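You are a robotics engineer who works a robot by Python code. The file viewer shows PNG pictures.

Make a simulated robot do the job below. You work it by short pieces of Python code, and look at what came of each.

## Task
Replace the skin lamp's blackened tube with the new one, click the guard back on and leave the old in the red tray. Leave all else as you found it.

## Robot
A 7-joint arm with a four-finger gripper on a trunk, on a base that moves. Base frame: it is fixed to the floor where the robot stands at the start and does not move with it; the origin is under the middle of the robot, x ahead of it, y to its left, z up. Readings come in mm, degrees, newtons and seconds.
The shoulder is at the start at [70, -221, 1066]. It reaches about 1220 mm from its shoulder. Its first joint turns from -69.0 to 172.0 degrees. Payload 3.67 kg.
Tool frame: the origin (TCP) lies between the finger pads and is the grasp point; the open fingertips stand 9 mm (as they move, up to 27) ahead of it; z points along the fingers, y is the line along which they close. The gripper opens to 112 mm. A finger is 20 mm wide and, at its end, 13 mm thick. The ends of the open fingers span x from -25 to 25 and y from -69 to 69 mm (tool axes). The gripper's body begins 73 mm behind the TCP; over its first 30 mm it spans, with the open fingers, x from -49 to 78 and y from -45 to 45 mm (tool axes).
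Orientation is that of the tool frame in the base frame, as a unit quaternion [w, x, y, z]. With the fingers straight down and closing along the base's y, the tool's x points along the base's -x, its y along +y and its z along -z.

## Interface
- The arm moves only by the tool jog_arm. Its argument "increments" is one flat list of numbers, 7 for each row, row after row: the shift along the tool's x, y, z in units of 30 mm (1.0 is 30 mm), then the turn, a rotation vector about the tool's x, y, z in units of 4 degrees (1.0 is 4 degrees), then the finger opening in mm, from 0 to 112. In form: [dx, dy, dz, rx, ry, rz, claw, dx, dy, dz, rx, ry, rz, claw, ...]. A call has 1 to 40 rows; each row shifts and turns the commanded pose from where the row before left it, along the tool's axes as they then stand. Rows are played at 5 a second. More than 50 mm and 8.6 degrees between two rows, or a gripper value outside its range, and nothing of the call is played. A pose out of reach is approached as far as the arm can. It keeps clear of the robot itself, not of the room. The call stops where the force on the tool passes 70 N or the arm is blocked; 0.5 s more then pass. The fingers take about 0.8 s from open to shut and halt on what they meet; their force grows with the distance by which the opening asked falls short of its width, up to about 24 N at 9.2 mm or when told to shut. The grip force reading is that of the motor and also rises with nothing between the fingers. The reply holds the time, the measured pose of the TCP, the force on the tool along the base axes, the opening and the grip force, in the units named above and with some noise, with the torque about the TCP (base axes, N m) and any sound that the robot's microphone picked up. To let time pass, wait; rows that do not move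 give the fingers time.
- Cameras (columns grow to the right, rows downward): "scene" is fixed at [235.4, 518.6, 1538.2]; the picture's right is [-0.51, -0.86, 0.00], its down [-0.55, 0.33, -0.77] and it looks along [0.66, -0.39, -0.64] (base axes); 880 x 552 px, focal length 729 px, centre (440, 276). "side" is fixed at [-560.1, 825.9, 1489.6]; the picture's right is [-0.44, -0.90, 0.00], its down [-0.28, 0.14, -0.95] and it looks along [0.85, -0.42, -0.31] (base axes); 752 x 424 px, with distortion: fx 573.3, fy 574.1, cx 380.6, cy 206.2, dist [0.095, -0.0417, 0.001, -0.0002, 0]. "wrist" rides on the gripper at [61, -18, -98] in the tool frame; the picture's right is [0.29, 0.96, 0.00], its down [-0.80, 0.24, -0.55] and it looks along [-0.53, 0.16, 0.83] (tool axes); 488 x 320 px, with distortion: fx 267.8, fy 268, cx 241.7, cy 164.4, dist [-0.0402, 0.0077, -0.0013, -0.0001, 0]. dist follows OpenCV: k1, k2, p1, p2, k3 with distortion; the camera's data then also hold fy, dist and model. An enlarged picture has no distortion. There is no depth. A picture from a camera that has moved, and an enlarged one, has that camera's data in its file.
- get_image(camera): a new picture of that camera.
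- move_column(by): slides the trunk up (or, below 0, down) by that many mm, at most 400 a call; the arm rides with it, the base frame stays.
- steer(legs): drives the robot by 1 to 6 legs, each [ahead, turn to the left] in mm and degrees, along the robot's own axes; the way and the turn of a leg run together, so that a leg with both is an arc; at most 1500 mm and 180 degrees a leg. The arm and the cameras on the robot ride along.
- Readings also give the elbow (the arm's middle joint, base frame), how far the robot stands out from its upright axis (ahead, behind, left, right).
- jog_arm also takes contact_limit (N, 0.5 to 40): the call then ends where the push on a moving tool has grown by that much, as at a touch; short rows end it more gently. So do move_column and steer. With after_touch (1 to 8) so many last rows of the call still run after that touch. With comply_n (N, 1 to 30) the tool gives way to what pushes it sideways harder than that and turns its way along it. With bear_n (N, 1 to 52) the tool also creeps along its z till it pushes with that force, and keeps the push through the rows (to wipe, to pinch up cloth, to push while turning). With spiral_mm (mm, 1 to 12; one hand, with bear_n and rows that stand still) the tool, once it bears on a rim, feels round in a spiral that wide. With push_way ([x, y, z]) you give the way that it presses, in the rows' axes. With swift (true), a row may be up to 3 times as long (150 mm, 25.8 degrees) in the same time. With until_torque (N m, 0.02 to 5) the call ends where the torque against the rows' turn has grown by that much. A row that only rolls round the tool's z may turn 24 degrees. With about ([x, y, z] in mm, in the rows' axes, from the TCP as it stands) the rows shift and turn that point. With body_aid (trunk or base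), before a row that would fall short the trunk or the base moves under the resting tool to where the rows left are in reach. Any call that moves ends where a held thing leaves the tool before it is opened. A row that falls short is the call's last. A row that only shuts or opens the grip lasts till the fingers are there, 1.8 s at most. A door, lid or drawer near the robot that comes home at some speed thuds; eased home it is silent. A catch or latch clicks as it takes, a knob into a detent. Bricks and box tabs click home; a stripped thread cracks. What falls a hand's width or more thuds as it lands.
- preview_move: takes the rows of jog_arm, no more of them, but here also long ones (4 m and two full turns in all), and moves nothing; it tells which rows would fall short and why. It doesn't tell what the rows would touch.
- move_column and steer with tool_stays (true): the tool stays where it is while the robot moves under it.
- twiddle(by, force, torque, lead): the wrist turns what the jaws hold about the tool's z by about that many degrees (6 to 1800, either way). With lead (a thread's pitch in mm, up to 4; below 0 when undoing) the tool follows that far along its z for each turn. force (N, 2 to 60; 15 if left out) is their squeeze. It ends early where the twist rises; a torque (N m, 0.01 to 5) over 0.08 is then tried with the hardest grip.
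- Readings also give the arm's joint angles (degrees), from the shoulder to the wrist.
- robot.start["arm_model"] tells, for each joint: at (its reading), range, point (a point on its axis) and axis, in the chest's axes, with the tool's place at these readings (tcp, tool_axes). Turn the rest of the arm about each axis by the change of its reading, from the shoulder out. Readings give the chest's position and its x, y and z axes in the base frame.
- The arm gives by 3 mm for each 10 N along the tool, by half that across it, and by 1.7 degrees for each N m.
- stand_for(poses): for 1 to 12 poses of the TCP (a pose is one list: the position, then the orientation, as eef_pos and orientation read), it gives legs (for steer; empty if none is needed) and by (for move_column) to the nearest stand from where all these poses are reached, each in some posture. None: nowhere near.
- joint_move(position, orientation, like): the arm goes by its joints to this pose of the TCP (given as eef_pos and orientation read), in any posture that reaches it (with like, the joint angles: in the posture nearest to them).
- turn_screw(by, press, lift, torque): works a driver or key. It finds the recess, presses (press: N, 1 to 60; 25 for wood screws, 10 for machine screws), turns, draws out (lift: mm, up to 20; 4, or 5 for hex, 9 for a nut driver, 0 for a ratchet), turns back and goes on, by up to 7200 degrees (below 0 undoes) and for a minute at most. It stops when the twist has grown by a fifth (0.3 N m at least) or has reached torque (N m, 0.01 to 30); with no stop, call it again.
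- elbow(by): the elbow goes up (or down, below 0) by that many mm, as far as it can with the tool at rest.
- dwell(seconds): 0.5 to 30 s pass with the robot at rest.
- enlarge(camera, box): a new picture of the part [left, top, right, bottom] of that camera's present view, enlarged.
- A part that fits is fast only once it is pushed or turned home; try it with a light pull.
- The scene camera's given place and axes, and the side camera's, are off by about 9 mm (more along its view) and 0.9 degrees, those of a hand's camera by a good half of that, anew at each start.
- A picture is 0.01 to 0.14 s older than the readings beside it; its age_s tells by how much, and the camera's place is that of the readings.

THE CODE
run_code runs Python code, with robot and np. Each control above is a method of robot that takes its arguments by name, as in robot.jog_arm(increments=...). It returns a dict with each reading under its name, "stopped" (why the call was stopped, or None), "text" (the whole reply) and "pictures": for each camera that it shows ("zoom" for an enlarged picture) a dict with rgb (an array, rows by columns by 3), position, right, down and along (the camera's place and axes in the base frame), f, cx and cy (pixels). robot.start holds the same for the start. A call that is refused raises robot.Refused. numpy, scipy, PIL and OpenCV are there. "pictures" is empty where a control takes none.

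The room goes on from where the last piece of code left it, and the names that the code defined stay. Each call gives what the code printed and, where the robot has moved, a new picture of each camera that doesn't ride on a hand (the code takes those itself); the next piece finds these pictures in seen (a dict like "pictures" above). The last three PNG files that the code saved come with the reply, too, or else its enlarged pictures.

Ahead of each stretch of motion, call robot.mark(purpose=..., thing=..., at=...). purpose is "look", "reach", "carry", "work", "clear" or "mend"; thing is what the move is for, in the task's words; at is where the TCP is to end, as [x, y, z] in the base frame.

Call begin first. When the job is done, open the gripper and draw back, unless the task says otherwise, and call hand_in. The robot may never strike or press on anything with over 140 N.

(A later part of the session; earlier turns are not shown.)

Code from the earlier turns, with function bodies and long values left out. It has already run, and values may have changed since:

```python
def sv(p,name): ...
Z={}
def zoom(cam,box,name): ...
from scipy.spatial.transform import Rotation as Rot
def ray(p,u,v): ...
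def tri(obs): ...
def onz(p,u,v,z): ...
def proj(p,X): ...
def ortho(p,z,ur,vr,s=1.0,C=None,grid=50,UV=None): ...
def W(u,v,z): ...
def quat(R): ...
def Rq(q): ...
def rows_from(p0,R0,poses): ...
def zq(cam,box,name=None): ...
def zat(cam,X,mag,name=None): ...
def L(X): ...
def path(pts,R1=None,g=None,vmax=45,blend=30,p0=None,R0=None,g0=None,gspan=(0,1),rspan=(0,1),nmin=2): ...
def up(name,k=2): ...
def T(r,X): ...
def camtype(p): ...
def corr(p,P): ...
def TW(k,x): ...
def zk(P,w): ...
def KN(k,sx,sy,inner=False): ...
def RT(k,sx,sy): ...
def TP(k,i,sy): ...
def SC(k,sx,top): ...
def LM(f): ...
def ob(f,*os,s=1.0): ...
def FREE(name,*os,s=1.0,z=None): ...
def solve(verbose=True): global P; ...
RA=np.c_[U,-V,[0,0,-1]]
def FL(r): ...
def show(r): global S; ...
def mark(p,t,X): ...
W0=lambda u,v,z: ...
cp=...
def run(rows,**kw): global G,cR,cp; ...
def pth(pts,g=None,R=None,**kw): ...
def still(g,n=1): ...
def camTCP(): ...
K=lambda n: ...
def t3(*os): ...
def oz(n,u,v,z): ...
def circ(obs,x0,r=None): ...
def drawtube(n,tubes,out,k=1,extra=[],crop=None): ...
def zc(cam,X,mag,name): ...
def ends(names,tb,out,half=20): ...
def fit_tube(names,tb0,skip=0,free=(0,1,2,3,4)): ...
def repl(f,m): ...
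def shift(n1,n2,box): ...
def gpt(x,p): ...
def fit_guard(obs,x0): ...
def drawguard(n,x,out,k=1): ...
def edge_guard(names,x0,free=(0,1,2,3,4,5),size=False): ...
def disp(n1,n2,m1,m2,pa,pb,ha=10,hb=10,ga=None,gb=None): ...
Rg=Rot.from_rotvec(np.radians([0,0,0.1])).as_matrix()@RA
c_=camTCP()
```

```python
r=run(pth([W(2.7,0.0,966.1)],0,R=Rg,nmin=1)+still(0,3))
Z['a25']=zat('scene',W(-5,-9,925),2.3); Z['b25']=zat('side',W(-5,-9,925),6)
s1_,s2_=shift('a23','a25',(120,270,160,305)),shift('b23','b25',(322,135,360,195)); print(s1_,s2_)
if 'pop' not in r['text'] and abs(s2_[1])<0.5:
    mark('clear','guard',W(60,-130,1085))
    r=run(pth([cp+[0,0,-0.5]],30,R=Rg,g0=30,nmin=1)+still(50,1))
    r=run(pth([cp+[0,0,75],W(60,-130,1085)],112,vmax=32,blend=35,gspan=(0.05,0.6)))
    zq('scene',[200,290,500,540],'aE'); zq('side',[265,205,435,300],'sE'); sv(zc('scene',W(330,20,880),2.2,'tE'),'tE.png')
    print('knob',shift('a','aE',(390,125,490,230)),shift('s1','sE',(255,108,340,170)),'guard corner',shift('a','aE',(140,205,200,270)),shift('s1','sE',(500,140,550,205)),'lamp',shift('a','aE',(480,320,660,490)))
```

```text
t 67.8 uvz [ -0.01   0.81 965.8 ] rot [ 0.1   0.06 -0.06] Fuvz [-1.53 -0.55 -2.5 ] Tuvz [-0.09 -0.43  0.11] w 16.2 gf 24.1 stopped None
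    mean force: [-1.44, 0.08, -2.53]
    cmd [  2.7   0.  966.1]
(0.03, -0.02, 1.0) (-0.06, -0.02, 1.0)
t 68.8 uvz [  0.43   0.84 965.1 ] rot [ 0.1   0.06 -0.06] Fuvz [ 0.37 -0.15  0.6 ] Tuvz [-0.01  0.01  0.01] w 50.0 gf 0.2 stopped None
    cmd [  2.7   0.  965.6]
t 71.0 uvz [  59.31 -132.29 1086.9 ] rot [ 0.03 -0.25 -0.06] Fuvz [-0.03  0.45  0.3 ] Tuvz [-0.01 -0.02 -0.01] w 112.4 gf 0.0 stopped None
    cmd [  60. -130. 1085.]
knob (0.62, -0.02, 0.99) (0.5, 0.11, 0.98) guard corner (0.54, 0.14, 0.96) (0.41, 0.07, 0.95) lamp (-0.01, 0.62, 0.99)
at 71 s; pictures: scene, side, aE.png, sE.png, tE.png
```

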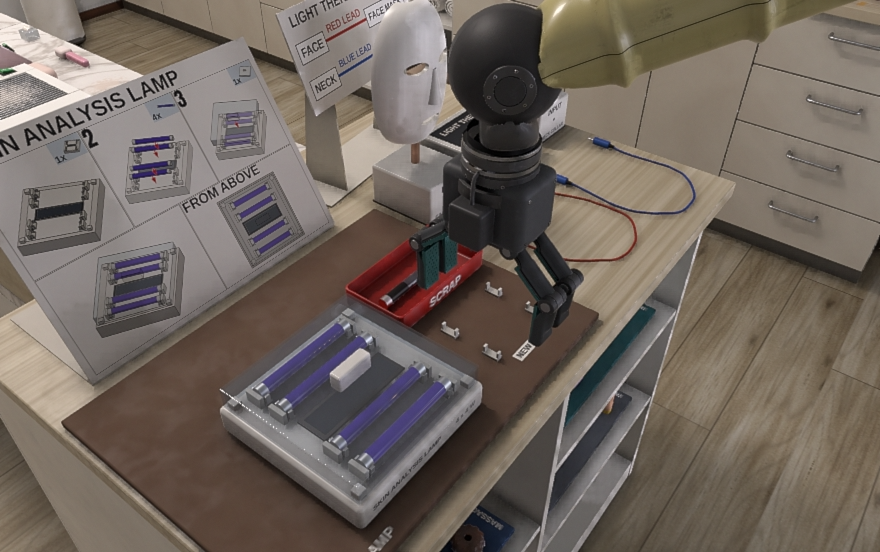

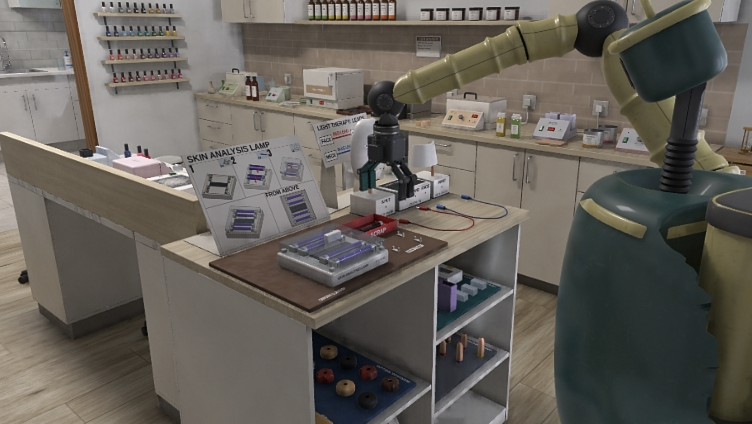

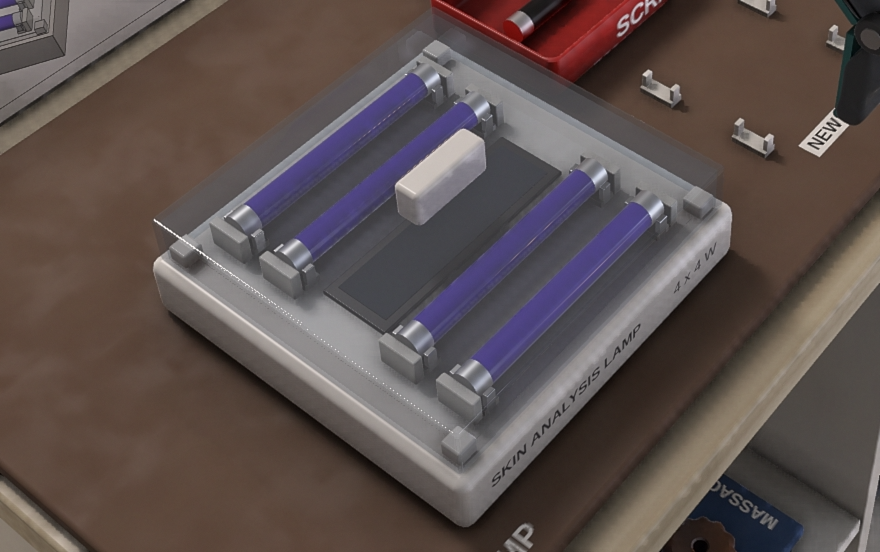

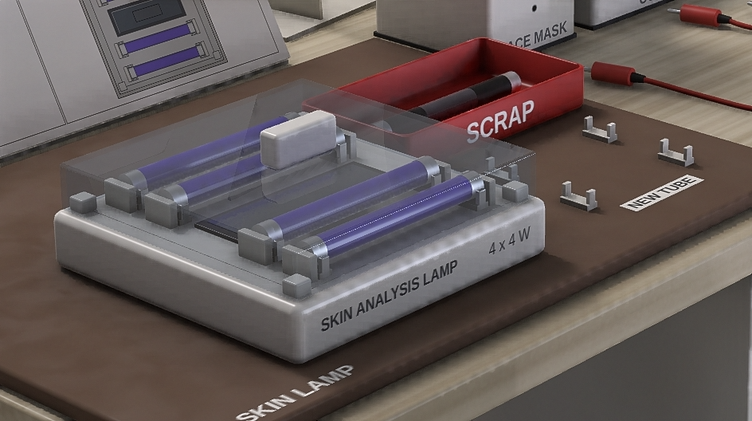

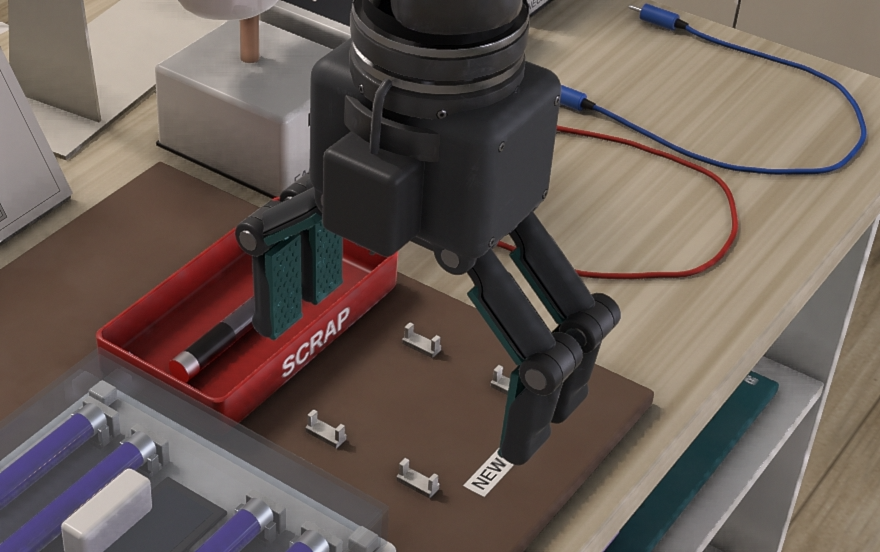

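Request:
hand_in()

```text
Handed in.
```

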